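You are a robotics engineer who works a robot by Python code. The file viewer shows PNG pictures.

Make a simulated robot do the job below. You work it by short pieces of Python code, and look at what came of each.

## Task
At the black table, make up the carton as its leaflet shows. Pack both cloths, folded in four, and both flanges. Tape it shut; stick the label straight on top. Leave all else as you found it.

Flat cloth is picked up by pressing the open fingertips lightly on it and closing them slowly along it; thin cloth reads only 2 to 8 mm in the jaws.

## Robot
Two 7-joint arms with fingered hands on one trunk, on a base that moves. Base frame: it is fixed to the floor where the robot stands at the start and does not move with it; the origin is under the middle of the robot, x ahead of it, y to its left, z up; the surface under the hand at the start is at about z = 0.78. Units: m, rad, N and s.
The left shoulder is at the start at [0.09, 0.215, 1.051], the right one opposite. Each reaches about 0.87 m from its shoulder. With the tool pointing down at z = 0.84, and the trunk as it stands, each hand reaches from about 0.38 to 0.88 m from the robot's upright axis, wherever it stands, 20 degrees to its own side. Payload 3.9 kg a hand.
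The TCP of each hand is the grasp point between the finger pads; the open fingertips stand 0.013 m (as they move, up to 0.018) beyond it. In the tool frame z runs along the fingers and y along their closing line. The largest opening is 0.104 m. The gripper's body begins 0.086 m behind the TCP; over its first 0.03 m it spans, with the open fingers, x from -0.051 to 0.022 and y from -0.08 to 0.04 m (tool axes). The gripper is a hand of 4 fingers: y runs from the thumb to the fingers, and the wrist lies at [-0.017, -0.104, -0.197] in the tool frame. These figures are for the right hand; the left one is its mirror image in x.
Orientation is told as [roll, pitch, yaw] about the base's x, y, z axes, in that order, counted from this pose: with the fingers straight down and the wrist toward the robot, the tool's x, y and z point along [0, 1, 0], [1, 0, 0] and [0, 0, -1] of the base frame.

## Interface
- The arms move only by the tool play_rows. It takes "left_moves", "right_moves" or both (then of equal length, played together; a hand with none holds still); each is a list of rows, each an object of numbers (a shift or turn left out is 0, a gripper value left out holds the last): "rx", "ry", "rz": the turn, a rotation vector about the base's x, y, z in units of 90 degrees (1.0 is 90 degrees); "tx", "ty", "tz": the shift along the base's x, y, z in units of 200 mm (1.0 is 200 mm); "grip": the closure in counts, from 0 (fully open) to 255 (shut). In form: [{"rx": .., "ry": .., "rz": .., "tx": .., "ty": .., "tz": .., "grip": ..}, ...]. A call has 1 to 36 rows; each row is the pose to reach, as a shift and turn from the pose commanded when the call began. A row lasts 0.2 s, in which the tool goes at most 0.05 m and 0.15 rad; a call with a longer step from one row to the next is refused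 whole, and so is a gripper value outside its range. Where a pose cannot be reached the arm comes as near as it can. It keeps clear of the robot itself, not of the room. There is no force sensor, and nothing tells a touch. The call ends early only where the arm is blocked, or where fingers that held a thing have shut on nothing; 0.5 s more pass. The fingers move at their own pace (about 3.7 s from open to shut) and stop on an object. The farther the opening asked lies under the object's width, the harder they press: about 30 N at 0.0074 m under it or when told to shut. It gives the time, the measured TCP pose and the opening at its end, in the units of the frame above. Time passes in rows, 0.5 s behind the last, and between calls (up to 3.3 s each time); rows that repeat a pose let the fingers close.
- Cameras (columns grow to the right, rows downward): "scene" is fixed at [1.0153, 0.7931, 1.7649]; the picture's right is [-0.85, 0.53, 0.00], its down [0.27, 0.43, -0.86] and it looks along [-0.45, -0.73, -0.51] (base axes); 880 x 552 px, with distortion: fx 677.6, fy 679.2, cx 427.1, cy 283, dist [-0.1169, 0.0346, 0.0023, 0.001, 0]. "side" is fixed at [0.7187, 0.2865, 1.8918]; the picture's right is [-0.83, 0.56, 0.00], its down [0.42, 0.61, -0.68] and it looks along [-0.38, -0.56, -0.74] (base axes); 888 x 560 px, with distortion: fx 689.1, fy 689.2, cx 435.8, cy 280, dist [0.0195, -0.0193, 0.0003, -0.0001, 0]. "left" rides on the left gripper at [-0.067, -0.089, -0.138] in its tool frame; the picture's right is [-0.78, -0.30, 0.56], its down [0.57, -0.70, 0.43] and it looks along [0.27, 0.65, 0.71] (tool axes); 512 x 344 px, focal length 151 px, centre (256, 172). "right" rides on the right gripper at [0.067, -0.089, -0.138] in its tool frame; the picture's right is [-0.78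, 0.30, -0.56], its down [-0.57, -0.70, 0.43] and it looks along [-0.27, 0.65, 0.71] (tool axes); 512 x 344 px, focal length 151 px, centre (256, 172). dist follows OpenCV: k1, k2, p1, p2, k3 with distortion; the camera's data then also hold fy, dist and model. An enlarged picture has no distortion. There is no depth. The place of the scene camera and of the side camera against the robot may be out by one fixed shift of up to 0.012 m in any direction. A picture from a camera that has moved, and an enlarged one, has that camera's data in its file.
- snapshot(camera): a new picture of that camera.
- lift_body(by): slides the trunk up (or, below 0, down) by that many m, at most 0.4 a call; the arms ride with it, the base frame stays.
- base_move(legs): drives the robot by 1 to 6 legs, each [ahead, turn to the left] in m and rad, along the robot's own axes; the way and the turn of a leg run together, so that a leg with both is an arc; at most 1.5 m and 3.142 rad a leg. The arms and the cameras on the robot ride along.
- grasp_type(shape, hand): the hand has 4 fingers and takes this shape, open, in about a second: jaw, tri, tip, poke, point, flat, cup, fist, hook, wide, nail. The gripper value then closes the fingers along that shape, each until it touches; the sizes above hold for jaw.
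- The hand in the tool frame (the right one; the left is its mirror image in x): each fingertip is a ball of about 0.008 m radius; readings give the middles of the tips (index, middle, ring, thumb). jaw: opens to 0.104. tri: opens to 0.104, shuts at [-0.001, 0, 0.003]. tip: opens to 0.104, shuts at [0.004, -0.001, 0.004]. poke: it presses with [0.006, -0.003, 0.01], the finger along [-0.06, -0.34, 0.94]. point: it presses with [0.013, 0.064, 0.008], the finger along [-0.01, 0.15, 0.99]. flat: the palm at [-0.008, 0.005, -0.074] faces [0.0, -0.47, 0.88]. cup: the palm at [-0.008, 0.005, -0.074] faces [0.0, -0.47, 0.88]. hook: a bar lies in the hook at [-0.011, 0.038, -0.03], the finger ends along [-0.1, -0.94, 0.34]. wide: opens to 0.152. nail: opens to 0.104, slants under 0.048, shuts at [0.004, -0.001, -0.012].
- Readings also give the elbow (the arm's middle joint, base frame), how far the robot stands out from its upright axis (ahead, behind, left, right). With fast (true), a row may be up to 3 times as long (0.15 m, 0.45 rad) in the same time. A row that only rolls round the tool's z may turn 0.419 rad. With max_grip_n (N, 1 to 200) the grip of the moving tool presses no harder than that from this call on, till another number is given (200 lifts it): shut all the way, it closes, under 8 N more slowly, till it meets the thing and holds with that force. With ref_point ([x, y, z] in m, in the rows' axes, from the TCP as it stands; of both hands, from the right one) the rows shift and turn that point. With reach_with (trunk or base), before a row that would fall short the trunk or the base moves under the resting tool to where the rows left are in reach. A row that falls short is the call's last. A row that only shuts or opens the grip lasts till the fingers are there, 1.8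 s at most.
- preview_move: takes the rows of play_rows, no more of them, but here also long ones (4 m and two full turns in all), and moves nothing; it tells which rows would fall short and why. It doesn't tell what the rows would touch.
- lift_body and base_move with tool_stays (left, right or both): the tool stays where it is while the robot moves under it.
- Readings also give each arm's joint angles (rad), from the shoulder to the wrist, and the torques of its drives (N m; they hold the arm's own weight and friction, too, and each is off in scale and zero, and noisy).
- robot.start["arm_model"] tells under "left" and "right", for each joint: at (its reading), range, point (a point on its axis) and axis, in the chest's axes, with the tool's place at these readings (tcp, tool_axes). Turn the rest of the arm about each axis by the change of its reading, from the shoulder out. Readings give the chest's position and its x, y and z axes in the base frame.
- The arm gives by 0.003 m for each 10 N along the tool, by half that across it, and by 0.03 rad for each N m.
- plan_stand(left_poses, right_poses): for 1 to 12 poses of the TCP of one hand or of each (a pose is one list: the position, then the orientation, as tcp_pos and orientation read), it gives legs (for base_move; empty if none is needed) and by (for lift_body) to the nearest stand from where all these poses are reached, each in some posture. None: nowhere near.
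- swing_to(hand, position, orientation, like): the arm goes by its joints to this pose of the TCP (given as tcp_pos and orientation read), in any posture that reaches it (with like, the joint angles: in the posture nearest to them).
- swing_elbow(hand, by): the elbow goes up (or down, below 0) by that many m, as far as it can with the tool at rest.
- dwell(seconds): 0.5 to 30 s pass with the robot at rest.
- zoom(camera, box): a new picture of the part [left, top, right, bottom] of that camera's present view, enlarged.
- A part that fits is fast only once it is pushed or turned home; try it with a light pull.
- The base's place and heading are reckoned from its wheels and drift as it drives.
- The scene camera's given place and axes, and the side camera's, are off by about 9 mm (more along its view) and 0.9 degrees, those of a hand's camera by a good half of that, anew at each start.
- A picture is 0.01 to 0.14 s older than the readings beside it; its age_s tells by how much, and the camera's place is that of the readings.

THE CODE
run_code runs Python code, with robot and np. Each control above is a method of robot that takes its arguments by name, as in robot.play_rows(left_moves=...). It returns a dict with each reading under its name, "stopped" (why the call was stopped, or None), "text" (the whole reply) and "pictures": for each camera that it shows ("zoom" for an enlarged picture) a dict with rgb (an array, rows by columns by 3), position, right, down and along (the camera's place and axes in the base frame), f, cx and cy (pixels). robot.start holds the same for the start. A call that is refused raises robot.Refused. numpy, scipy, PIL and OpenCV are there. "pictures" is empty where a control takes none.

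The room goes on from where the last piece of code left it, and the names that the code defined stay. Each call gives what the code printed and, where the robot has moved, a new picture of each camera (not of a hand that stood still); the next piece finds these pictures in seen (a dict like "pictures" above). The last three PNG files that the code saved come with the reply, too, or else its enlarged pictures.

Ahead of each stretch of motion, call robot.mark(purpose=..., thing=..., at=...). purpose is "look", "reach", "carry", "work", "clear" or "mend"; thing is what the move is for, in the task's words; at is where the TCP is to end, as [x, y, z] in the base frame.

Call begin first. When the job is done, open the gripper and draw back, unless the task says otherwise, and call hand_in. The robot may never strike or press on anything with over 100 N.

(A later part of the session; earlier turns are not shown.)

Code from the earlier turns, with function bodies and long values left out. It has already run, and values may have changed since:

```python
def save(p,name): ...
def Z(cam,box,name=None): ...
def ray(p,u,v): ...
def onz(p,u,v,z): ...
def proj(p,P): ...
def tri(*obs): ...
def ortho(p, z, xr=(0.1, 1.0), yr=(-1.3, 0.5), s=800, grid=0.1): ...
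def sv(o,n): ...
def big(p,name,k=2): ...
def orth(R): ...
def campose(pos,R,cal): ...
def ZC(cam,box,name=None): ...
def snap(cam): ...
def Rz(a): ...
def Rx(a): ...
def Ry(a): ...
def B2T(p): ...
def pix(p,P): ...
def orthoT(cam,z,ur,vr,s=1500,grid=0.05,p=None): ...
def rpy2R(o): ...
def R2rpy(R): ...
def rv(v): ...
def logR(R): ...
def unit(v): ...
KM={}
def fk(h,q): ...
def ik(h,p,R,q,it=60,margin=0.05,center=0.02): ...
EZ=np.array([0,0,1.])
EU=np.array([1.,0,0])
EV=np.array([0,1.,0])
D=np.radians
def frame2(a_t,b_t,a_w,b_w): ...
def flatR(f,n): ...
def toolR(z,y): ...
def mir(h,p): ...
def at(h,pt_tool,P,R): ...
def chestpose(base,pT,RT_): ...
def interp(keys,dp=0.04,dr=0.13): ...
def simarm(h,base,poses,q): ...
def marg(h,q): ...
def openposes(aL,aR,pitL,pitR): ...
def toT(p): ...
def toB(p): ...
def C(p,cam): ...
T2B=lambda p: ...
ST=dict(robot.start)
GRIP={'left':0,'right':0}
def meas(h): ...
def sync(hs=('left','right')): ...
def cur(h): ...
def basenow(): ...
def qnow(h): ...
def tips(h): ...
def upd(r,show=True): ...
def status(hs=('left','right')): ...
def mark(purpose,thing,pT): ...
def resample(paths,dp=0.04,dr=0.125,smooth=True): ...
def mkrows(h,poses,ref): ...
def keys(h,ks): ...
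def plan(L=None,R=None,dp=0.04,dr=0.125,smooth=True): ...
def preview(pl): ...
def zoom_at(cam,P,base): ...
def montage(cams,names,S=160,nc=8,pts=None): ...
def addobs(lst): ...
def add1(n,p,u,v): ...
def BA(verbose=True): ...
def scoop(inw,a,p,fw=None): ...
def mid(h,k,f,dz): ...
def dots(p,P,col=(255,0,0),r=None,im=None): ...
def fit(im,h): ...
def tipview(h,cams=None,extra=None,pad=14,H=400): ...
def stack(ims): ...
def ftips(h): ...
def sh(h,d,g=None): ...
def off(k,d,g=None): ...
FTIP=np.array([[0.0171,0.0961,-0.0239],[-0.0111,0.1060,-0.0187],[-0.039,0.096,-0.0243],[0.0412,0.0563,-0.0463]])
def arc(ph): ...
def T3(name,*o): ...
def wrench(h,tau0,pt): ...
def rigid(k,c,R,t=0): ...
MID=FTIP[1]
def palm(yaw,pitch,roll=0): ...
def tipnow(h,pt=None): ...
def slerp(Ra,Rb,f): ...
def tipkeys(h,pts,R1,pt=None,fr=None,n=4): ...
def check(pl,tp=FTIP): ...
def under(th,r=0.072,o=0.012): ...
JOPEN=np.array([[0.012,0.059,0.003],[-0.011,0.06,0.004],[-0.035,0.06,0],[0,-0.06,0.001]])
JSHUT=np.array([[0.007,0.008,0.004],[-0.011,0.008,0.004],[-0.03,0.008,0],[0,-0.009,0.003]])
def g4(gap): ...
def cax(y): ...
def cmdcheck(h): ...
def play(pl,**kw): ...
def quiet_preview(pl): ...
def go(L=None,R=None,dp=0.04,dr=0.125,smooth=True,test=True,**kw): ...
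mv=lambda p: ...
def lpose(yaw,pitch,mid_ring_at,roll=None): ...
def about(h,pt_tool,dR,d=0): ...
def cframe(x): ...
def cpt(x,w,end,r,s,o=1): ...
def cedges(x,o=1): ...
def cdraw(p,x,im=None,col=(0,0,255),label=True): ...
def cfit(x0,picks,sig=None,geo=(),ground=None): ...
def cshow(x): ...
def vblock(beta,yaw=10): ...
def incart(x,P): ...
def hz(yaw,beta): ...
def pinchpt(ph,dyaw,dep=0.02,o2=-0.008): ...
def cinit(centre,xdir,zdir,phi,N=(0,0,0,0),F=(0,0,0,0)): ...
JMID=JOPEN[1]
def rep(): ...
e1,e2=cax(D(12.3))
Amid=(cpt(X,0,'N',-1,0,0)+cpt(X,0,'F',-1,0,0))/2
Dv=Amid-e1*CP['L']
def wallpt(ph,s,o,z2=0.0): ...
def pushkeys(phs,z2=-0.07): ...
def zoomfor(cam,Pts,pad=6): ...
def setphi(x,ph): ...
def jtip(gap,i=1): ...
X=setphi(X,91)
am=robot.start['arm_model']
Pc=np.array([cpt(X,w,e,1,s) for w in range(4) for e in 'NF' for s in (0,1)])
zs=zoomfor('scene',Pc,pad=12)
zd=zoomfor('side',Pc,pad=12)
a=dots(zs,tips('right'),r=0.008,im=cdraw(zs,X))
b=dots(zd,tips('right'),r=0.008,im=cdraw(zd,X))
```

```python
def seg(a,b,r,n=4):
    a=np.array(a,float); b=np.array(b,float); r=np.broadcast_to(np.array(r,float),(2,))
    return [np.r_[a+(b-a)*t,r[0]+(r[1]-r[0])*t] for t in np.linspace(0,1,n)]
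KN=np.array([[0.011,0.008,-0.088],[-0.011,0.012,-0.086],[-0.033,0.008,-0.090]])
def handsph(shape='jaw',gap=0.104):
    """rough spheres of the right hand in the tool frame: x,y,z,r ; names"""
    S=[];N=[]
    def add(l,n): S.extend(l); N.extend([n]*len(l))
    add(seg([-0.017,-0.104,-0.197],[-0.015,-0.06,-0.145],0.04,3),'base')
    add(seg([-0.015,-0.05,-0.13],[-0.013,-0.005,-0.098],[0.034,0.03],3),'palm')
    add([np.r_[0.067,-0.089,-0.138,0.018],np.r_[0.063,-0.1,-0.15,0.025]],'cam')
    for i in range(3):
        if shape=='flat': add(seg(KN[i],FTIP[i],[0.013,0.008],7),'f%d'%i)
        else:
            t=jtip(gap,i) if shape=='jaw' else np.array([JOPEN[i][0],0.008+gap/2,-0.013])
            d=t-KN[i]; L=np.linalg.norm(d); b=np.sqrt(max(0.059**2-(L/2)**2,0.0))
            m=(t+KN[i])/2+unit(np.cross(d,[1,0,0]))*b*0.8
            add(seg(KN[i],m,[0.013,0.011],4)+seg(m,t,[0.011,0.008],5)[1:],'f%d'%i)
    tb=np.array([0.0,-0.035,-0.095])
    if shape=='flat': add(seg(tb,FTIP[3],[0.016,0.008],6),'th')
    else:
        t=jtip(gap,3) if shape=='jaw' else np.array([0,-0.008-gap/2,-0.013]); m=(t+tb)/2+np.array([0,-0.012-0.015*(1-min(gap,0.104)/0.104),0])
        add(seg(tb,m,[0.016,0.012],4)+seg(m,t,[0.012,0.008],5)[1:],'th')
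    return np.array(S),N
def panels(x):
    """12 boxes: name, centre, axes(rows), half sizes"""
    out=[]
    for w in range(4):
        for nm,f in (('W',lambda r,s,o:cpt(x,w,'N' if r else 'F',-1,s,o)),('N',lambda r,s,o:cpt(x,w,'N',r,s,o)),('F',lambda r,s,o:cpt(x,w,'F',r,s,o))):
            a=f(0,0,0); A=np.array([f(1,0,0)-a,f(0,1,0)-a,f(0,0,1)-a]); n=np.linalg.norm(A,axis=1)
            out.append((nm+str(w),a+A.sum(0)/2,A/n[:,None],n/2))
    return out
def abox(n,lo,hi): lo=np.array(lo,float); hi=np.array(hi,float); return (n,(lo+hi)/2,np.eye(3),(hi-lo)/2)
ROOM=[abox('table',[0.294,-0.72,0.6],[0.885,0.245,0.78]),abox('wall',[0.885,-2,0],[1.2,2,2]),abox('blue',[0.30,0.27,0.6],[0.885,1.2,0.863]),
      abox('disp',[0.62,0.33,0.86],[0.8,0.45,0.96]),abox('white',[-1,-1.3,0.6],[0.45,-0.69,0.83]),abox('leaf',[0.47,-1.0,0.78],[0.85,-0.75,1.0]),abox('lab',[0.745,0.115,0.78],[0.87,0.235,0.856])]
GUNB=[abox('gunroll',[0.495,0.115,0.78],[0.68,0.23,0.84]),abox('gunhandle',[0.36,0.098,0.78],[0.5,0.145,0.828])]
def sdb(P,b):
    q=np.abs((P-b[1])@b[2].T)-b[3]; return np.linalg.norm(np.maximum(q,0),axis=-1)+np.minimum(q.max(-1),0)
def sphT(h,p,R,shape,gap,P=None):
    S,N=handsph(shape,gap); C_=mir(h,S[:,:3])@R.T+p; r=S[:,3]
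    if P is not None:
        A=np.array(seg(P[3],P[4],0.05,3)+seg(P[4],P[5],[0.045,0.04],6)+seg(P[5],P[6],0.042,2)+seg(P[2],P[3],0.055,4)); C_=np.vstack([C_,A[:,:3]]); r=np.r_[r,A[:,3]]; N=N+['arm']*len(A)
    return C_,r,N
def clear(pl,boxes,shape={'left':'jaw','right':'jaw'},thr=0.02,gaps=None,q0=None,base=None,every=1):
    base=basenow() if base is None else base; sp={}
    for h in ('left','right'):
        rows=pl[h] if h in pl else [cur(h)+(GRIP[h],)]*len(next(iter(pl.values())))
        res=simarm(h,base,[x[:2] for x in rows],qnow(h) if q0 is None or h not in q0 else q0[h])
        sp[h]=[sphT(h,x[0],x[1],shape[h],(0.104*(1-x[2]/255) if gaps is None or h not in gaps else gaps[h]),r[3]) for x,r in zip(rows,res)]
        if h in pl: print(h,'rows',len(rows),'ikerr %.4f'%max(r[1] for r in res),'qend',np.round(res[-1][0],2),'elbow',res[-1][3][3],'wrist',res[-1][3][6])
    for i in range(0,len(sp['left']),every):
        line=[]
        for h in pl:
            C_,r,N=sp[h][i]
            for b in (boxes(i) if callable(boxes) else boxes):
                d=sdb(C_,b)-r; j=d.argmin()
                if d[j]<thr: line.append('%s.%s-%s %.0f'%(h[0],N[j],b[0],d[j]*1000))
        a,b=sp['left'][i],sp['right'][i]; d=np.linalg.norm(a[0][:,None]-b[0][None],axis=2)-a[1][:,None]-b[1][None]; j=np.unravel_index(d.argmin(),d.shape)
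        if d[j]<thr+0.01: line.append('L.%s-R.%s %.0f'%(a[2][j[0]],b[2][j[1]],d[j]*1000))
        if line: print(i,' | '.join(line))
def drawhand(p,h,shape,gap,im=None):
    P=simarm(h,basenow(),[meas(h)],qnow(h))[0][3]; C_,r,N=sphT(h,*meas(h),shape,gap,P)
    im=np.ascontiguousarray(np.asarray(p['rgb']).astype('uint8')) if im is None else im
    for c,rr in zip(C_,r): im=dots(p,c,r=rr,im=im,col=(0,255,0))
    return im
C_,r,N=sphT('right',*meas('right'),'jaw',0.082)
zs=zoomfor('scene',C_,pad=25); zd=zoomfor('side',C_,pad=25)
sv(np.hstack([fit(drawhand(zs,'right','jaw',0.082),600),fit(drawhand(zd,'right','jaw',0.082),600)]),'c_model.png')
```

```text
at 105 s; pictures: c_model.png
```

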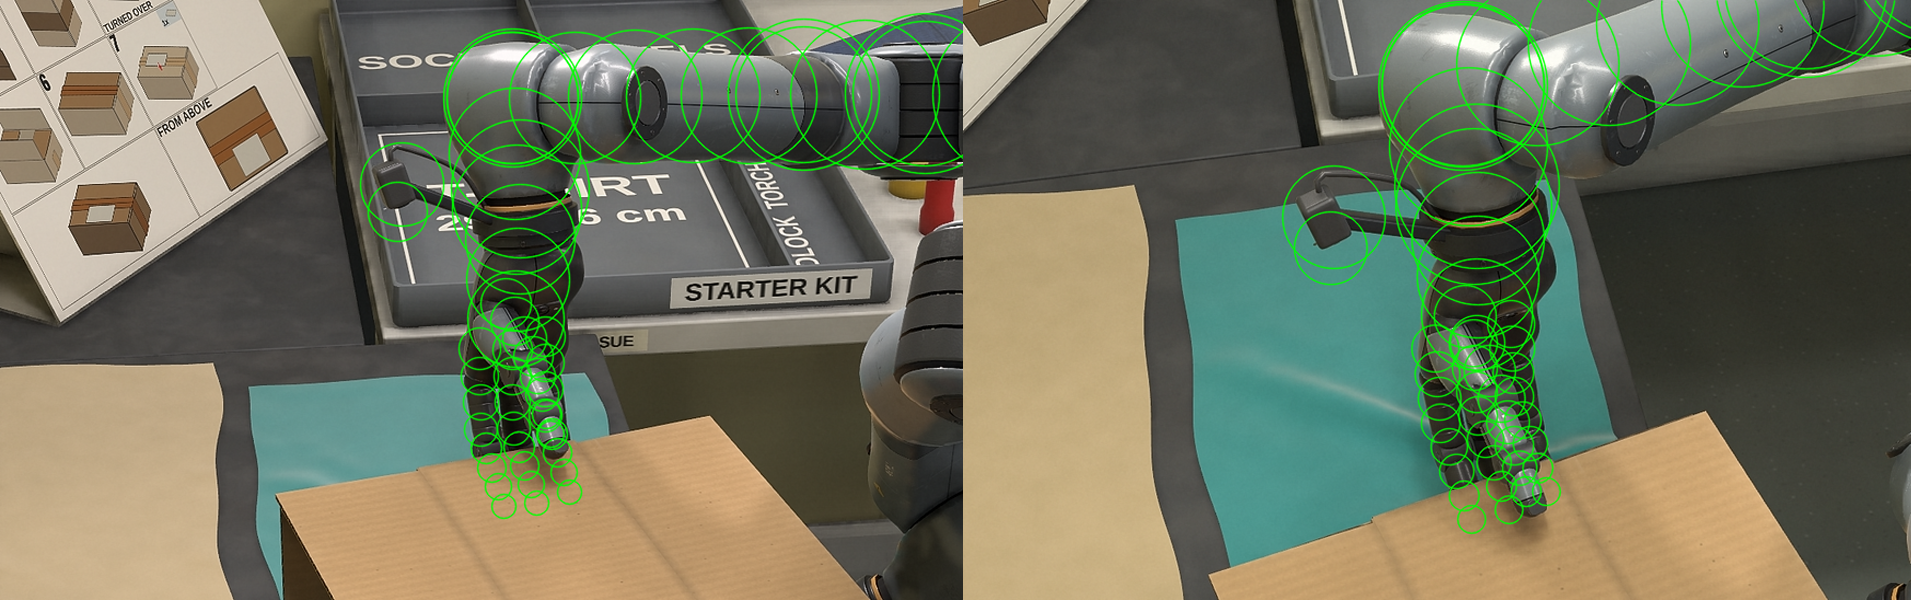

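```python
def cab(a,b,z): return np.r_[(Dv+e1*a+e2*b)[:2],z]
ycar=np.degrees(np.arctan2(e2[1],e2[0])); print(ycar)
Rtop=toolR(-EZ,-e1)
print(np.degrees(logR(Rtop@palm(ycar-90,28).T)), np.degrees(logR(cur('left')[1]@palm(-7,37).T)))
def pathkeys(h,wps,pt,n=4):
    """smooth path through (point of pt, R) way points, from the present pose"""
    from scipy.interpolate import PchipInterpolator
    from scipy.spatial.transform import Rotation as Ro, RotationSpline
    P=np.vstack([tipnow(h,pt)]+[w[0] for w in wps]); Rs=[cur(h)[1]]+[w[1] for w in wps]; m=len(wps)
    gs=[GRIP[h]]
    for w in wps: gs.append(w[2] if len(w)>2 else gs[-1])
    f=PchipInterpolator(np.arange(m+1),np.c_[P,gs],axis=0); out=[]
    for t in np.linspace(0,m,m*n+1)[1:]:
        i=min(int(t),m-1); x=f(t); out.append(at(h,pt,x[:3],slerp(Rs[i],Rs[i+1],t-i))+(x[3],))
    return out
wps=[(cab(0.062,-0.045,0.812),palm(-12,39)),(cab(0.075,-0.135,0.86),palm(-35,48)),(cab(0.08,-0.165,0.93),palm(-50,45)),(cab(0.08,-0.155,1.0),palm(-60,38)),(cab(0.065,-0.02,1.03),palm(ycar-90,28))]
kL=pathkeys('left',wps,MID)
pl=plan(L=kL)
clear(pl,panels(X)+ROOM+GUNB,shape={'left':'flat','right':'jaw'},gaps={'right':0.082})
print(quiet_preview(pl))
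```

```text
12.3
[0.1038 0.0226 0.    ] [ -2.1936 -17.8658   0.    ]
left rows 16 ikerr 0.0217 qend [ 1.71  1.22 -1.53  1.97 -1.53  0.73 -2.95] elbow [0.1789 0.3638 1.2591] wrist [0.3116 0.017  1.1577]
0 l.f1-W0 -10 | l.f0-N0 -6 | l.f1-table -6
1 l.f1-W0 1 | l.f0-N0 7 | l.f1-table 5
2 l.f1-W0 14 | l.f1-N0 16 | l.base-N2 -3 | l.f1-table 18
3 l.palm-N2 -8
4 l.palm-N2 -7
5 l.palm-N2 4
6 l.f2-N2 12
7 l.f2-N2 12
8 l.f2-N2 6
9 l.f2-N2 -6
15 L.f1-R.th 27
left hand would fall short: row 13, 14, 15, 16 (row 13: joint 7 at its end (1 is at the shoulder); short by 0.014 m and 0.035 rad; another posture of the arm reaches the last pose; with reach_with the robot looks for a place from which the rows are in reach)
left fingertips at the last pose, as now bent (base frame): [[0.287, -0.281, 1.038], [0.313, -0.295, 1.031], [0.342, -0.292, 1.036], [0.272, -0.236, 1.059]]
at 107 s; pictures: scene, side
```

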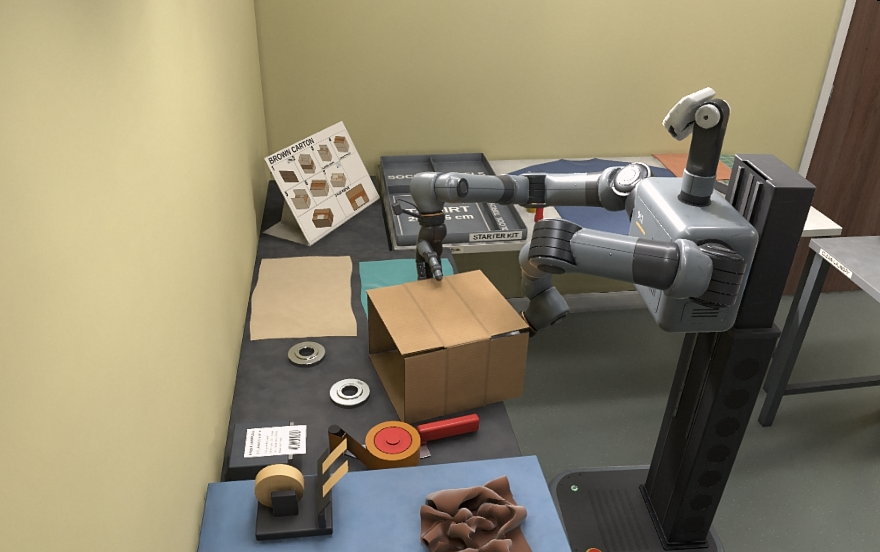

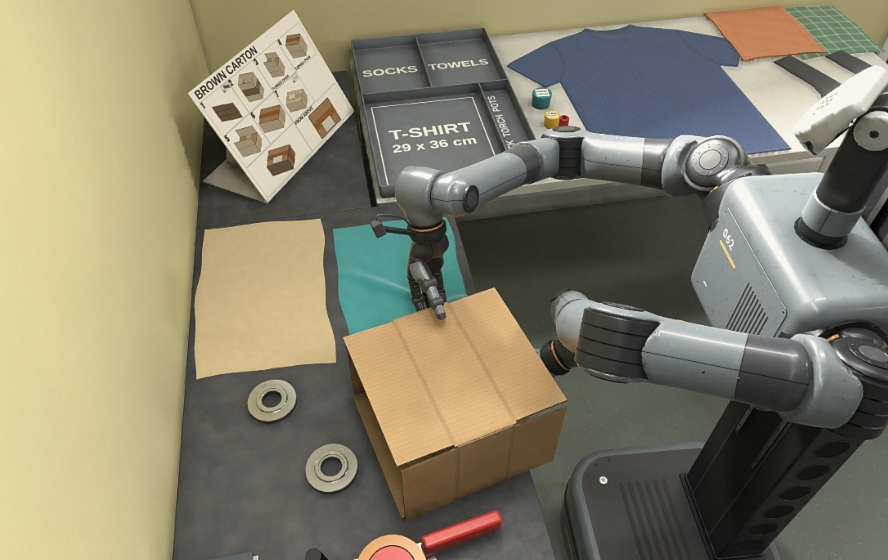

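```python
rng=np.random.default_rng(0)
def allik(h,p,R,base=None,n=40,show=True):
    base=basenow() if base is None else base; pc,Rc=chestpose(base,p,R); lim=KM[h]['lim']; sols=[]
    for i in range(n):
        q0=lim[:,0]+(lim[:,1]-lim[:,0])*rng.uniform(0.15,0.85,7)
        q,ep,er,P=ik(h,pc,Rc,q0,it=90,center=0.04)
        if ep<0.001 and er<0.005:
            P=P@Rz(base[2]).T+np.array([base[0],base[1],base[3]])
            m=np.min(np.minimum(q-lim[:,0],lim[:,1]-q))
            sols.append((m,q,P))
    out=[]
    for s in sorted(sols,key=lambda s:-s[0]):
        if all(np.abs(s[1]-o[1]).max()>0.9 for o in out): out.append(s)
    if show:
        for m,q,P in out[:6]: print('  m %.2f'%m,np.round(q,2),'elbow',np.round(P[3],2))
    return out
tests={'top':(cab(0.15,0,0.975),Rtop),
 'top45':(cab(0.15,0,0.975),toolR(-EZ,unit(-e1+e2))),
 'side thumb near':(cab(0.26,-0.03,0.87),toolR(-e1*np.cos(D(20))+e2*np.sin(D(20)),e2)),
 'side thumb up':(np.array([0.45,0.03,0.96]),hz(-90,30)),
 'down fwd':(np.array([0.5,0.05,0.8]),toolR(-EZ,EU)),
 'down right':(np.array([0.5,0.05,0.8]),toolR(-EZ,-EV)),
}
for k,(p,R) in tests.items(): print(k); allik('left',p,R,n=30)
```

```text
top
  m 0.62 [ 0.91  0.71 -0.64  1.9   1.33 -1.37 -0.15] elbow [0.2  0.31 1.04]
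  m 0.48 [ 1.94  1.   -2.09  1.64 -0.48  0.58  2.2 ] elbow [0.2  0.3  1.29]
  m 0.38 [ 1.23  0.94 -1.07  1.53 -1.35  1.05  2.62] elbow [0.22 0.34 1.14]
  m 0.05 [ 2.43  0.57 -2.52  1.62 -2.69 -0.57 -1.34] elbow [0.16 0.17 1.39]
top45
  m 0.61 [ 1.77  1.04 -1.64  1.78 -1.69  0.82 -2.39] elbow [0.21 0.32 1.26]
  m 0.41 [ 1.07  0.88 -0.98  2.11  0.9  -1.31  0.91] elbow [0.21 0.34 1.09]
  m 0.38 [ 2.07  1.02 -2.06  2.14  1.12 -0.63  1.34] elbow [0.19 0.3  1.32]
  m 0.19 [ 0.59 -0.02 -0.38  1.96  0.18 -1.82  0.2 ] elbow [0.13 0.15 0.92]
side thumb near
  m 0.60 [-0.28  0.68 -0.49  1.92 -1.87 -0.35 -2.36] elbow [-0.1   0.37  0.92]
  m 0.57 [ 0.53  1.18 -1.5   1.95 -1.26 -1.07 -2.35] elbow [0.08 0.43 1.04]
  m 0.49 [-0.51  0.09 -0.39  2.01 -0.45  0.07  1.94] elbow [-0.18  0.22  0.88]
  m 0.30 [-0.39  0.52 -0.28  2.21  2.51  0.15 -0.58] elbow [-0.13  0.34  0.9 ]
  m 0.30 [-0.55 -0.01 -0.32  2.22  0.78 -0.21  0.68] elbow [-0.19  0.19  0.89]
side thumb up
  m 0.89 [ 1.42  1.2  -1.5   1.51 -1.06  1.12 -1.02] elbow [0.18 0.38 1.2 ]
  m 0.49 [ 1.38  1.23 -1.31  1.86  1.9  -1.13  2.52] elbow [0.18 0.39 1.2 ]
  m 0.39 [ 0.82  0.85 -0.5   1.46 -1.71  1.62 -0.93] elbow [0.18 0.35 1.05]
  m 0.24 [ 0.72  0.72 -0.39  1.84  1.32 -1.76  2.54] elbow [0.17 0.33 1.01]
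  m 0.05 [ 2.19 -0.35  2.5   1.46 -1.52 -1.51  1.06] elbow [ 0.15 -0.02  1.25]
down fwd
  m 0.78 [ 0.93  0.87 -1.26  1.74  0.53 -1.13  1.38] elbow [0.19 0.34 1.05]
  m 0.66 [ 1.34  0.92 -1.55  1.48 -2.2   0.9  -1.89] elbow [0.22 0.32 1.15]
  m 0.30 [ 0.39 -0.1  -0.19  1.55 -0.25 -1.33  0.4 ] elbow [0.07 0.14 0.89]
down right
  m 0.90 [ 1.24  0.81 -1.64  0.93 -0.63  0.95  1.6 ] elbow [0.23 0.3  1.11]
  m 0.85 [ 0.94  0.73 -0.88  1.27  1.69 -1.16 -0.99] elbow [0.2  0.31 1.05]
  m 0.74 [ 0.88  0.61 -0.71  0.84 -1.5   1.27  1.76] elbow [0.2  0.29 1.02]
  m 0.16 [ 1.68 -0.23  2.41  1.25  1.98  1.48  0.8 ] elbow [0.21 0.04 1.14]
  m 0.07 [ 1.77  0.5  -2.5   0.96 -2.78 -0.88 -1.76] elbow [0.25 0.19 1.22]
at 107 s; pictures: none, as the robot has not moved
```

```python
ang=55
ytop=unit(-e1*np.sin(D(ang))+e2*np.cos(D(ang))); Rtop=toolR(-EZ,ytop)
wps=[(cab(0.062,-0.06,0.803),palm(-12,44)),(cab(0.07,-0.135,0.825),palm(-28,46)),(cab(0.08,-0.175,0.90),palm(-42,48)),(cab(0.08,-0.165,0.995),palm(-45,42)),(cab(0.075,0.04,1.025),Rtop)]
kL=pathkeys('left',wps,MID)
pl=plan(L=kL)
clear(pl,panels(X)+ROOM+GUNB,shape={'left':'flat','right':'jaw'},gaps={'right':0.082})
print(quiet_preview(pl))
print(incart(X,pl['left'][-1][0]), pl['left'][-1][0])
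```

```text
left rows 17 ikerr 0.0000 qend [ 1.74  1.13 -1.54  1.85 -1.57  0.84 -2.63] elbow [0.1937 0.3422 1.2617] wrist [0.3363 0.004  1.159 ]
0 l.f1-W0 -8 | l.f0-N0 -7 | l.f1-table -7
1 l.f1-W0 -4 | l.f0-N0 1 | l.f1-table 0
2 l.f1-W0 3 | l.f1-N0 4 | l.base-N2 8 | l.f1-table 7
3 l.f1-W0 11 | l.f1-N0 10 | l.base-N2 -6 | l.f1-table 14
4 l.f1-N0 18 | l.palm-N2 6
9 l.f2-N2 10
10 l.f2-N2 19
15 L.f0-R.th 30
every row is in reach
left fingertips at the last pose, as now bent (base frame): [[0.345, -0.3, 1.033], [0.374, -0.297, 1.026], [0.396, -0.277, 1.031], [0.306, -0.272, 1.054]]
[[0.1023 0.2228 0.0296]] [ 0.3774 -0.0567  1.0063]
at 109 s; pictures: scene, side
```

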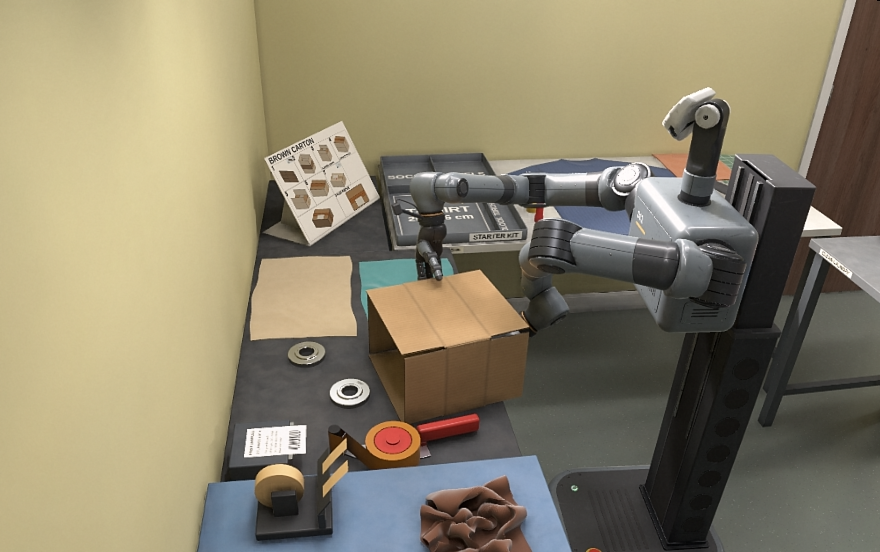

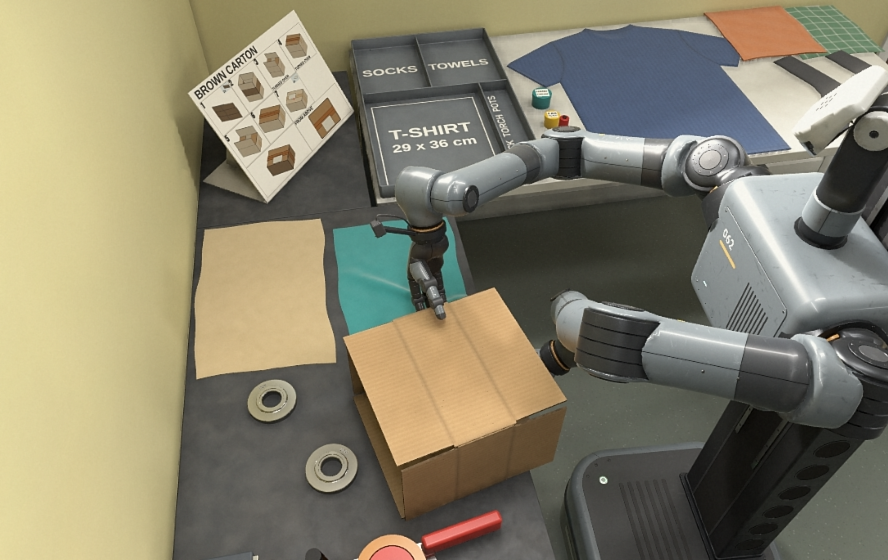

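```python
t0=np.array(ST['right_joint torques'])
k=sh('right',[0,0,-0.019],g4(0.080))
mark('work','carton: hold it square by the top wall',k[0])
go(R=[k],dp=0.012,test=False)
status(('right',)); T=tips('right'); print(T); print('force',wrench('right',t0,T[3]))
ptop=cab(0.145,-0.012,1.015)
wps=[(cab(0.062,-0.06,0.803),palm(-13,24)),(cab(0.07,-0.135,0.825),palm(-30,36)),(cab(0.08,-0.178,0.90),palm(-42,46)),(cab(0.085,-0.17,1.0),palm(-45,42)),(ptop+Rtop@mir('left',MID),Rtop)]
kL=pathkeys('left',wps,MID)
pl=plan(L=kL)
clear(pl,panels(X)+ROOM+GUNB,shape={'left':'flat','right':'jaw'},gaps={'right':0.082})
print(quiet_preview(pl))
zs=zoomfor('scene',Pc,pad=12)
sv(dots(zs,tips('right'),r=0.008,im=cdraw(zs,X)),'b_scene.png')
```

```text
t 110.8 base [-0.145 -0.018 -0.091  1.147]
right tcp [ 0.4168 -0.1963  0.9385] err [-1.1  1.   1.5] mm [ 0.  -0.1  0.1] gap 0.0788 q [ 0.87  0.91 -0.64  1.73  1.53 -1.69  2.15] tau [17.38, 6.3, 9.75, 2.94, -0.48, 0.26, 0.04]
[[ 0.4317 -0.2191  0.8951]
 [ 0.4103 -0.2226  0.8972]
 [ 0.3878 -0.2283  0.8984]
 [ 0.4118 -0.1658  0.9763]]
force [ 0.1132 -0.2973 -0.194 ]
left rows 16 ikerr 0.0000 qend [ 1.78  1.09 -1.59  1.76 -1.5   0.82 -2.69] elbow [0.1983 0.33   1.2691] wrist [ 0.356  -0.0024  1.1677]
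0 l.f1-W0 -3 | l.f0-N0 1 | l.f1-table 1
1 l.f1-W0 18 | l.f1-N0 13 | l.f1-table 17
2 l.f1-N0 20
7 l.f2-N2 20
8 l.f2-N2 10
every row is in reach
left fingertips at the last pose, as now bent (base frame): [[0.36, -0.314, 1.042], [0.389, -0.31, 1.035], [0.412, -0.291, 1.04], [0.322, -0.286, 1.062]]
at 111 s; pictures: scene, right, side, b_scene.png
```

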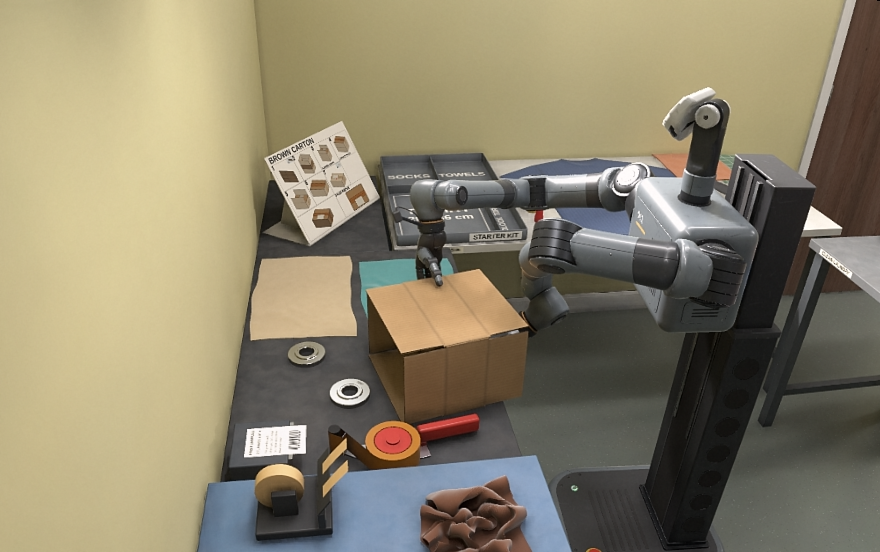

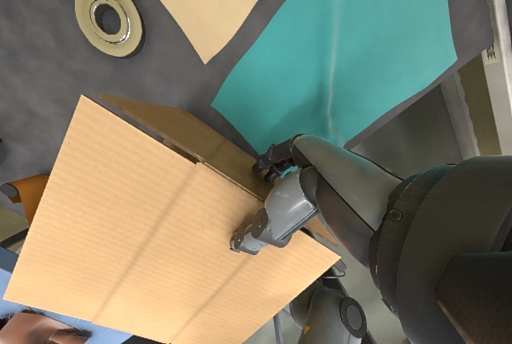

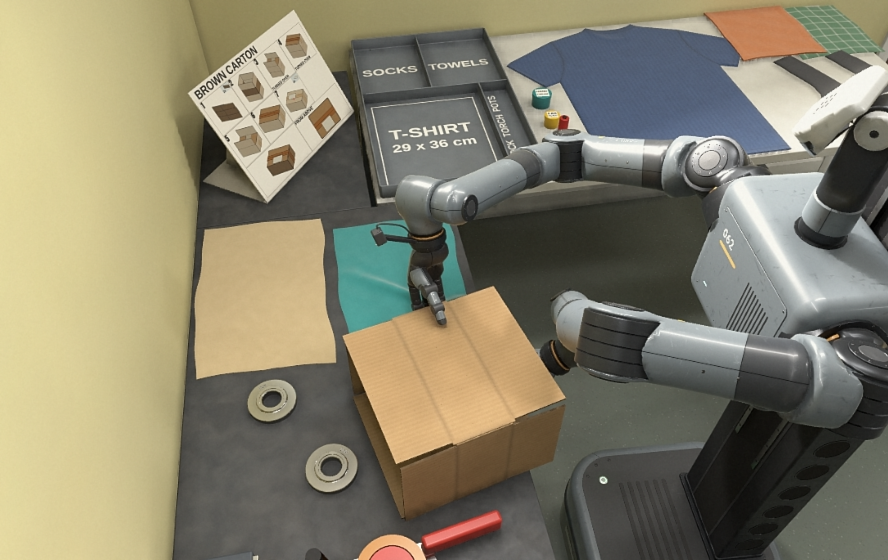

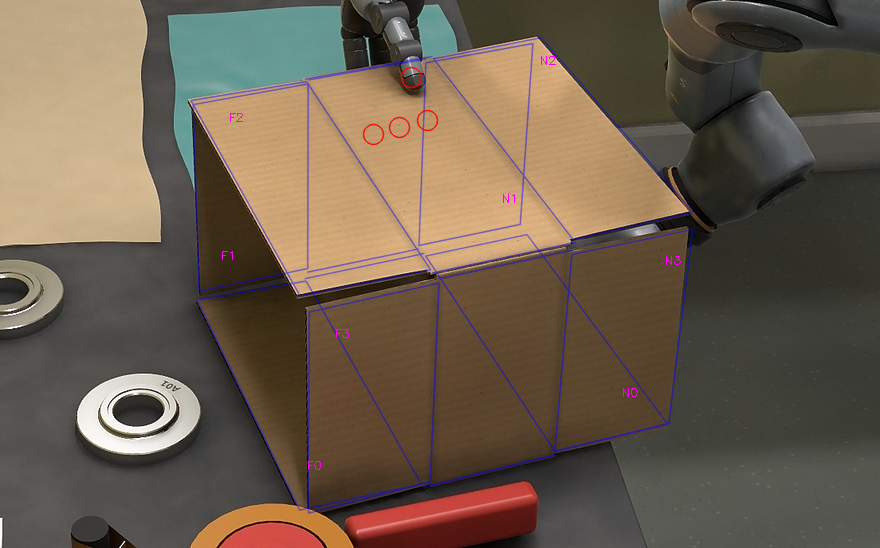

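```python
t0=np.array(ST['right_joint torques'])
k=sh('right',e1*0.001+np.array([0,0,-0.0065]))
mark('work','carton: hold it square by the top wall',k[0])
go(R=[k],dp=0.012,test=False)
status(('right',)); T=tips('right'); print(T); print(ST['right_fingertips']); print('force',wrench('right',t0,T[3]))
```

```text
t 111.5 base [-0.146 -0.018 -0.091  1.147]
right tcp [ 0.4176 -0.1956  0.9335] err [-0.1  0.7  3. ] mm [ 0.1 -0.1  0.1] gap 0.0784 q [ 0.87  0.9  -0.64  1.72  1.52 -1.68  2.15] tau [15.32, 5.78, 8.72, 2.76, -0.48, 0.15, 0.02]
[[ 0.4322 -0.2173  0.893 ]
 [ 0.4112 -0.2218  0.8922]
 [ 0.3886 -0.2276  0.8933]
 [ 0.4111 -0.1658  0.9741]]
[[0.0105, 0.0469, 0.0036], [-0.011, 0.048, 0.0034], [-0.0342, 0.048, 0.0013], [-0.0011, -0.0507, 0.0018]]
force [ 0.0949  1.0897 -3.1499]
at 112 s; pictures: scene, right, side
```

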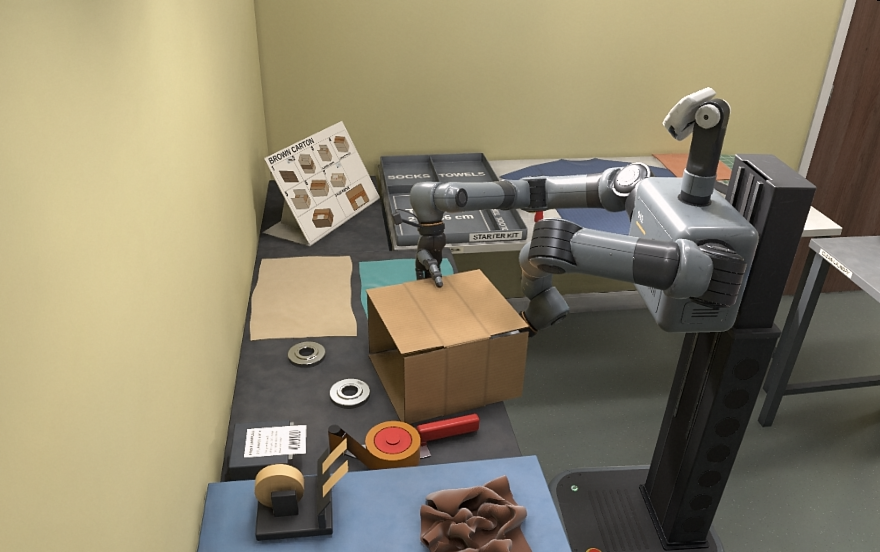

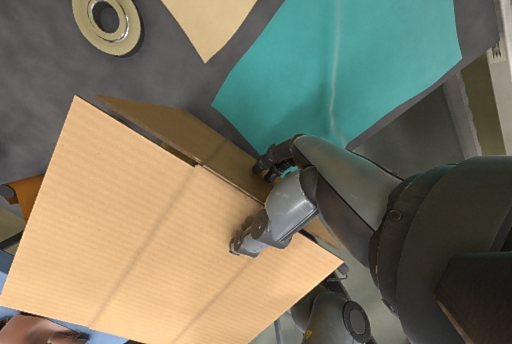

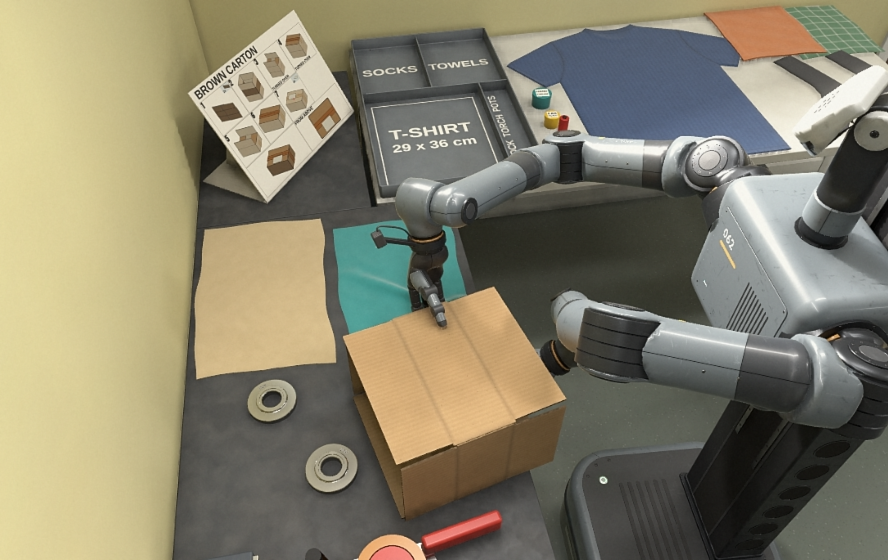

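```python
kL=pathkeys('left',wps,MID)
kR=[sh('right',[0,0,-0.003])]*len(kL)
mark('reach','carton: top wall, to hold it square',ptop)
go(L=kL,R=kR,dp=0.035)
upd(robot.grasp_type(shape='jaw',hand='left')); sync(['left']); GRIP['left']=0
status(); print(tips('left'))
zs=zoomfor('scene',Pc,pad=12); zd=zoomfor('side',Pc,pad=12)
sv(np.hstack([fit(dots(z,tips('left'),r=0.008,im=cdraw(z,X)),550) for z in (zs,zd)]),'b.png')
```

```text
t 117.3 base [-0.146 -0.018 -0.091  1.146]
left tcp [ 0.3973 -0.0625  1.0154] err [0. 0. 0.] mm [0. 0. 0.] gap 0.0948 q [ 1.95  1.08 -1.81  1.77 -1.38  0.7  -2.73] tau [15.67, 3.31, 8.21, -1.02, 0.44, -0.13, -0.23]
right tcp [ 0.4178 -0.1961  0.9343] err [0.1 0.3 6.8] mm [ 0.6 -0.4  0.2] gap 0.0798 q [ 0.86  0.9  -0.64  1.72  1.53 -1.68  2.14] tau [11.71, 5.15, 4.63, 1.6, -0.8, -0.44, 0.11]
[[ 0.4334 -0.1145  1.0152]
 [ 0.4518 -0.0979  1.0114]
 [ 0.4676 -0.0808  1.017 ]
 [ 0.353  -0.0327  1.011 ]]
at 117 s; pictures: scene, left, side, b.png
```

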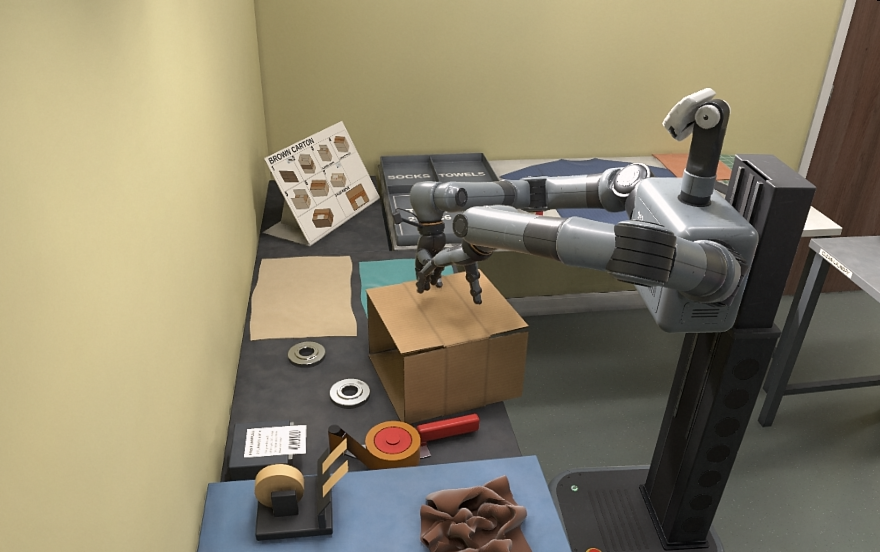

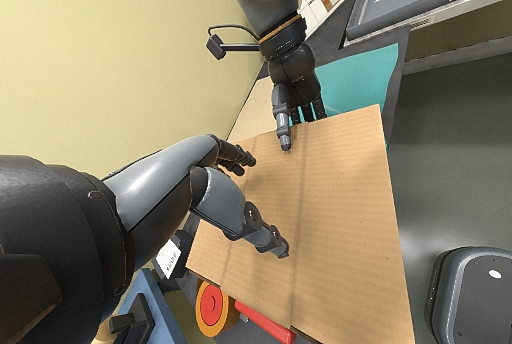

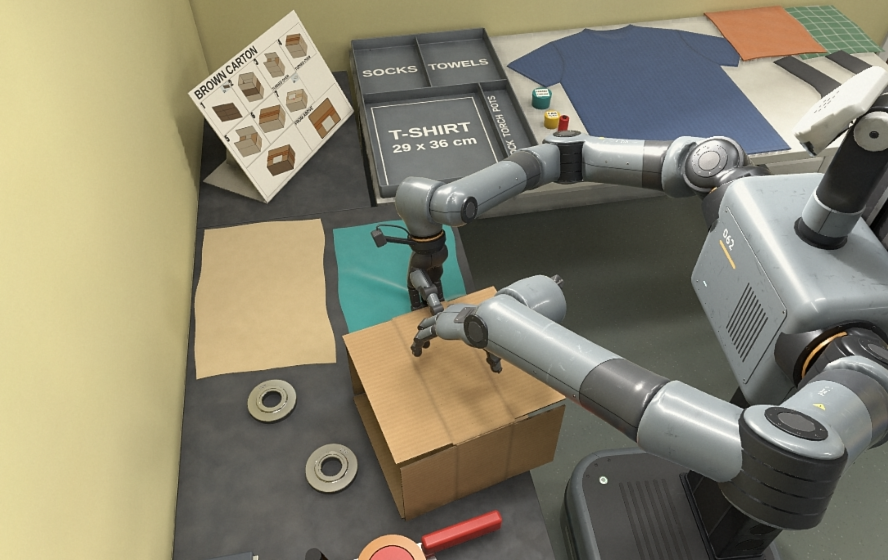

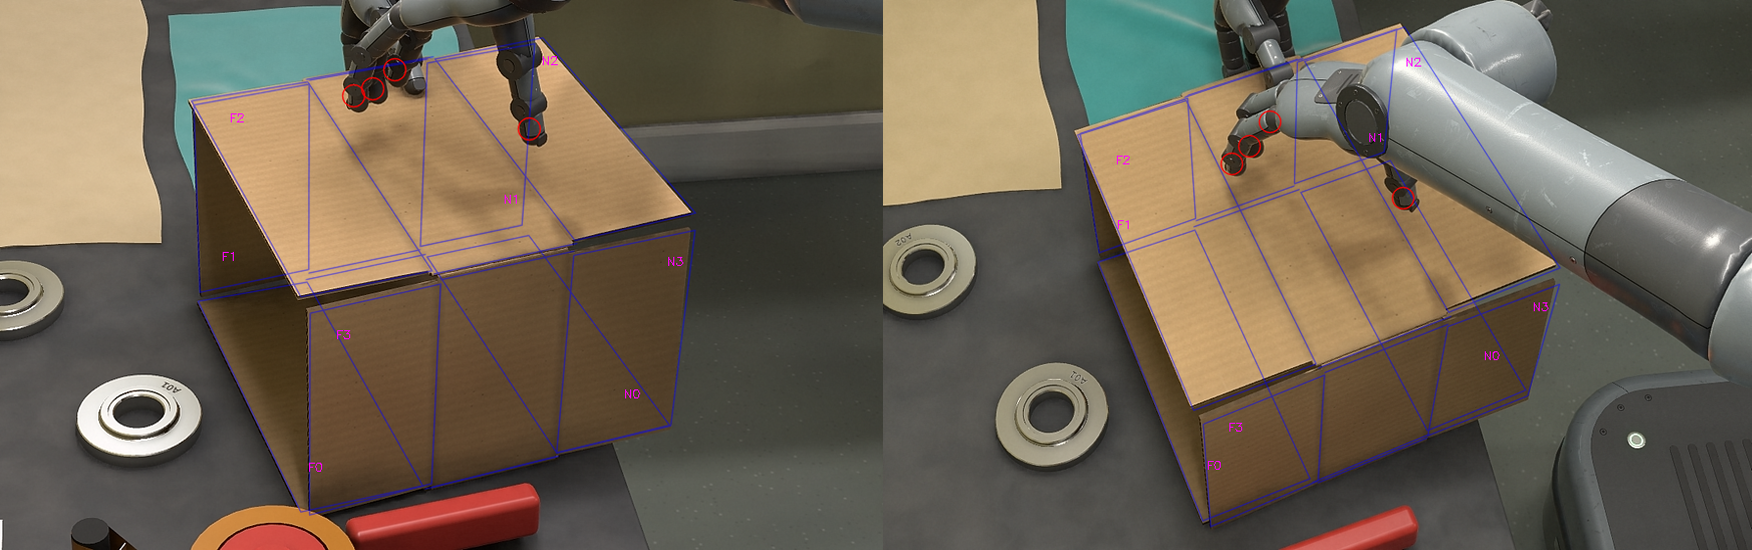

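```python
ang=61
ytop=unit(-e1*np.sin(D(ang))+e2*np.cos(D(ang))); Rtop=toolR(-EZ,ytop)
tl0=np.array(ST['left_joint torques'])
k1=(cab(0.135,-0.012,0.992),Rtop,g4(0.084)); k2=(cab(0.135,-0.012,0.973),Rtop,g4(0.084))
mark('work','carton: hold it square by the top wall',k2[0])
pl=plan(L=[k1],dp=0.008,smooth=False); pl['left']=[(p,R,g4(0.084)) for p,R,g in pl['left']]
pl['left']+=[off(k1,(k2[0]-k1[0])*f) for f in (0.4,0.75,1.0)]
print(quiet_preview(pl)); play(pl)
status(); T=tips('left'); print(T); print(incart(X,T)); print('force',wrench('left',tl0,T.mean(0)))
```

```text
every row is in reach
left fingertips at the last pose, as now bent (base frame): [[0.342, -0.29, 0.971], [0.364, -0.283, 0.969], [0.387, -0.276, 0.973], [0.313, -0.178, 0.97]]
t 119.3 base [-0.147 -0.018 -0.091  1.146]
left tcp [ 0.3992 -0.0748  0.9809] err [-0.1 -2.   7.9] mm [-0.7 -1.   0.1] gap 0.0843 q [ 1.86  1.03 -1.8   1.74 -1.39  0.61 -2.83] tau [10.92, 1.14, 3.05, 1.18, -0.01, 1.09, -0.25]
right tcp [ 0.4172 -0.1968  0.9352] err [-0.4 -0.4  7.7] mm [ 0.6 -0.5  0.2] gap 0.0788 q [ 0.86  0.9  -0.64  1.72  1.52 -1.68  2.14] tau [11.15, 4.45, 4.3, 1.98, -0.32, -0.54, 0.09]
[[ 0.423  -0.119   0.9783]
 [ 0.4394 -0.1043  0.9791]
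 [ 0.4581 -0.09    0.9823]
 [ 0.3652 -0.0369  0.9767]]
[[ 0.1728  0.1945 -0.0017]
 [ 0.162   0.1953 -0.0208]
 [ 0.152   0.1985 -0.0421]
 [ 0.0803  0.1933  0.0373]]
force [  0.4278  -1.0232 -11.3791]
at 119 s; pictures: scene, left, side
```

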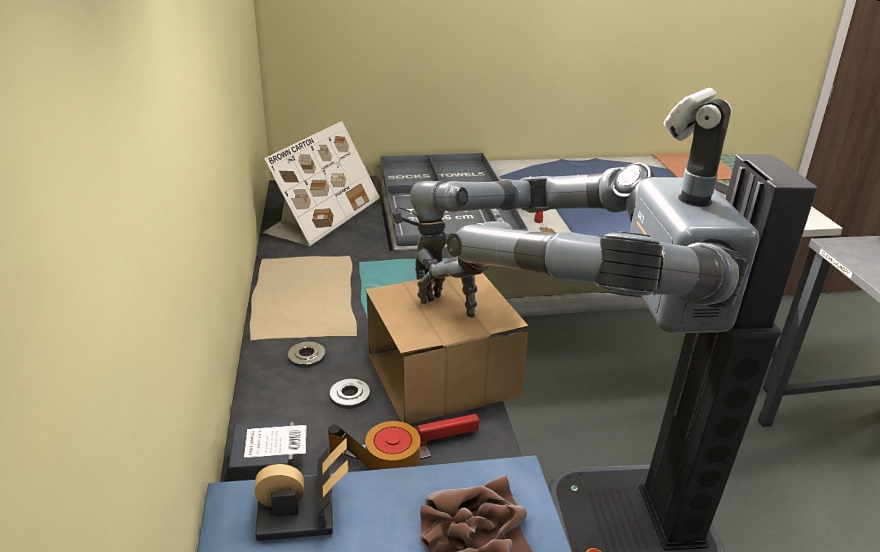

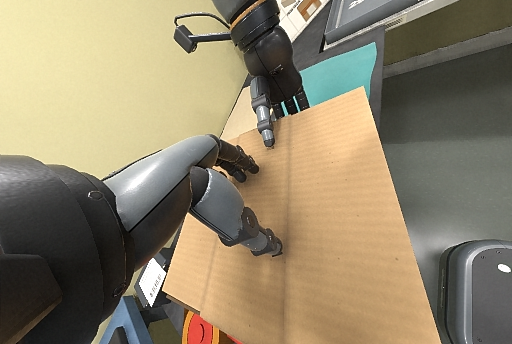

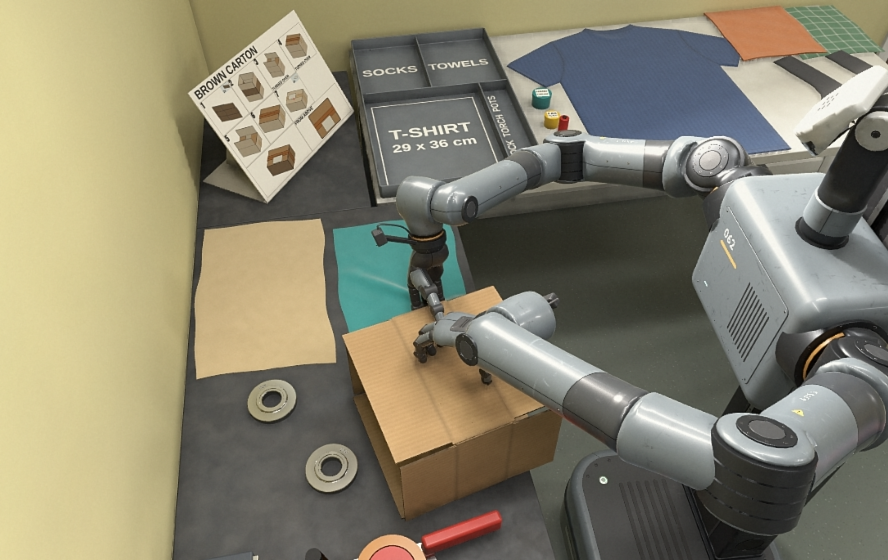

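```python
def hn(h,yaw,pitch=0,roll=0):
    """tool z toward yaw (deg from +u) pitched down; y level and pointing away (thumb near); roll>0 lifts the thumb"""
    s=1 if h=='right' else -1
    d=np.array([np.cos(D(yaw)),np.sin(D(yaw)),0]); z=d*np.cos(D(pitch))-EZ*np.sin(D(pitch)); y=-s*np.cross(EZ,d)
    return rv(z*D(roll)*s)@toolR(z,y)
print(np.degrees(logR(hn('right',100,35,90)@hz(100,35).T)))
TH=np.array([0,-0.06,0.003])
def n1pt(th,r,o=0.0115,z=0.885):
    t=D(th); return cab(r*np.sin(t)-o*np.cos(t),-0.0475-r*np.cos(t)-o*np.sin(t),z)
def n1key(th,o=0.0115):
    f=th/120; return (n1pt(th,0.073-0.010*f,o),hn('right',76-38*f,22),0)
p0=tipnow('right',TH); print(p0)
wps=[(p0+EZ*0.022-e1*0.02,hn('right',100,35,88),20),(cab(-0.035,-0.06,0.975),hn('right',92,30,55),0),(cab(-0.04,-0.11,0.91),hn('right',80,24,15),0),n1key(0,0.025)]
kA=pathkeys('right',wps,TH)
ths=np.arange(0,121,10)
kB=[at('right',TH,*n1key(t)[:2])+(0,) for t in ths]
pl=plan(R=kA,dp=0.035)
clear(pl,panels(X)+ROOM,gaps={'left':0.084})
q1=simarm('right',basenow(),[x[:2] for x in pl['right']],qnow('right'))[-1][0]
def XN(x,**kw):
    x=x.copy()
    for k,v in kw.items(): x[7+int(k[1])+(0 if k[0]=='N' else 4)]=D(v)
    return x
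clear({'right':kB},lambda i:panels(XN(X,N1=ths[i]))+ROOM,gaps={'left':0.084},q0={'right':q1})
print(np.round([r[0] for r in simarm('right',basenow(),[x[:2] for x in kB],q1)],2)[::3])
print(quiet_preview(plan(R=kA+kB,dp=0.035)))
```

```text
[ 0. -0.  0.]
[ 0.4113 -0.16    0.9749]
right rows 14 ikerr 0.0000 qend [-0.05  1.07 -0.24  2.04  1.63 -0.37  0.66] elbow [-0.1037 -0.4965  0.9989] wrist [ 0.2798 -0.3958  0.9277]
0 r.f1-W1 12 | r.f2-N1 15 | r.th-W2 9
1 r.th-W2 19
2 r.th-W2 17
3 r.th-W1 19 | r.th-W2 18
13 r.th-N1 18
right rows 13 ikerr 0.0000 qend [-0.15 -0.05 -0.31  1.99 -0.35 -0.62  1.59] elbow [-0.111  -0.2205  0.8569] wrist [ 0.2758 -0.2327  0.9277]
0 r.th-N1 4
1 r.th-N1 4
2 r.th-N1 4
3 r.th-N1 4
4 r.th-N1 4
5 r.th-N1 3
6 r.f0-W1 19 | r.th-N1 3
7 r.f0-W1 18 | r.th-N1 3
8 r.f0-W1 18 | r.th-N1 2
9 r.th-N1 2 | r.base-N2 18
10 r.th-N1 1 | r.base-N2 11
11 r.th-N1 1 | r.base-N2 6
12 r.th-N1 0 | r.base-N2 3
[[-0.05  1.07 -0.28  2.07  1.53 -0.33  0.76]
 [-0.18  0.75 -0.27  2.18  0.74 -0.44  1.25]
 [-0.21  0.4  -0.29  2.18  0.31 -0.58  1.36]
 [-0.19  0.13 -0.32  2.11 -0.04 -0.63  1.45]
 [-0.15 -0.05 -0.31  1.99 -0.35 -0.62  1.59]]
every row is in reach
right fingertips at the last pose, as now bent (base frame): [[0.339, -0.402, 0.897], [0.331, -0.404, 0.876], [0.32, -0.407, 0.856], [0.31, -0.31, 0.887]]
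at 119 s; pictures: scene, side
```

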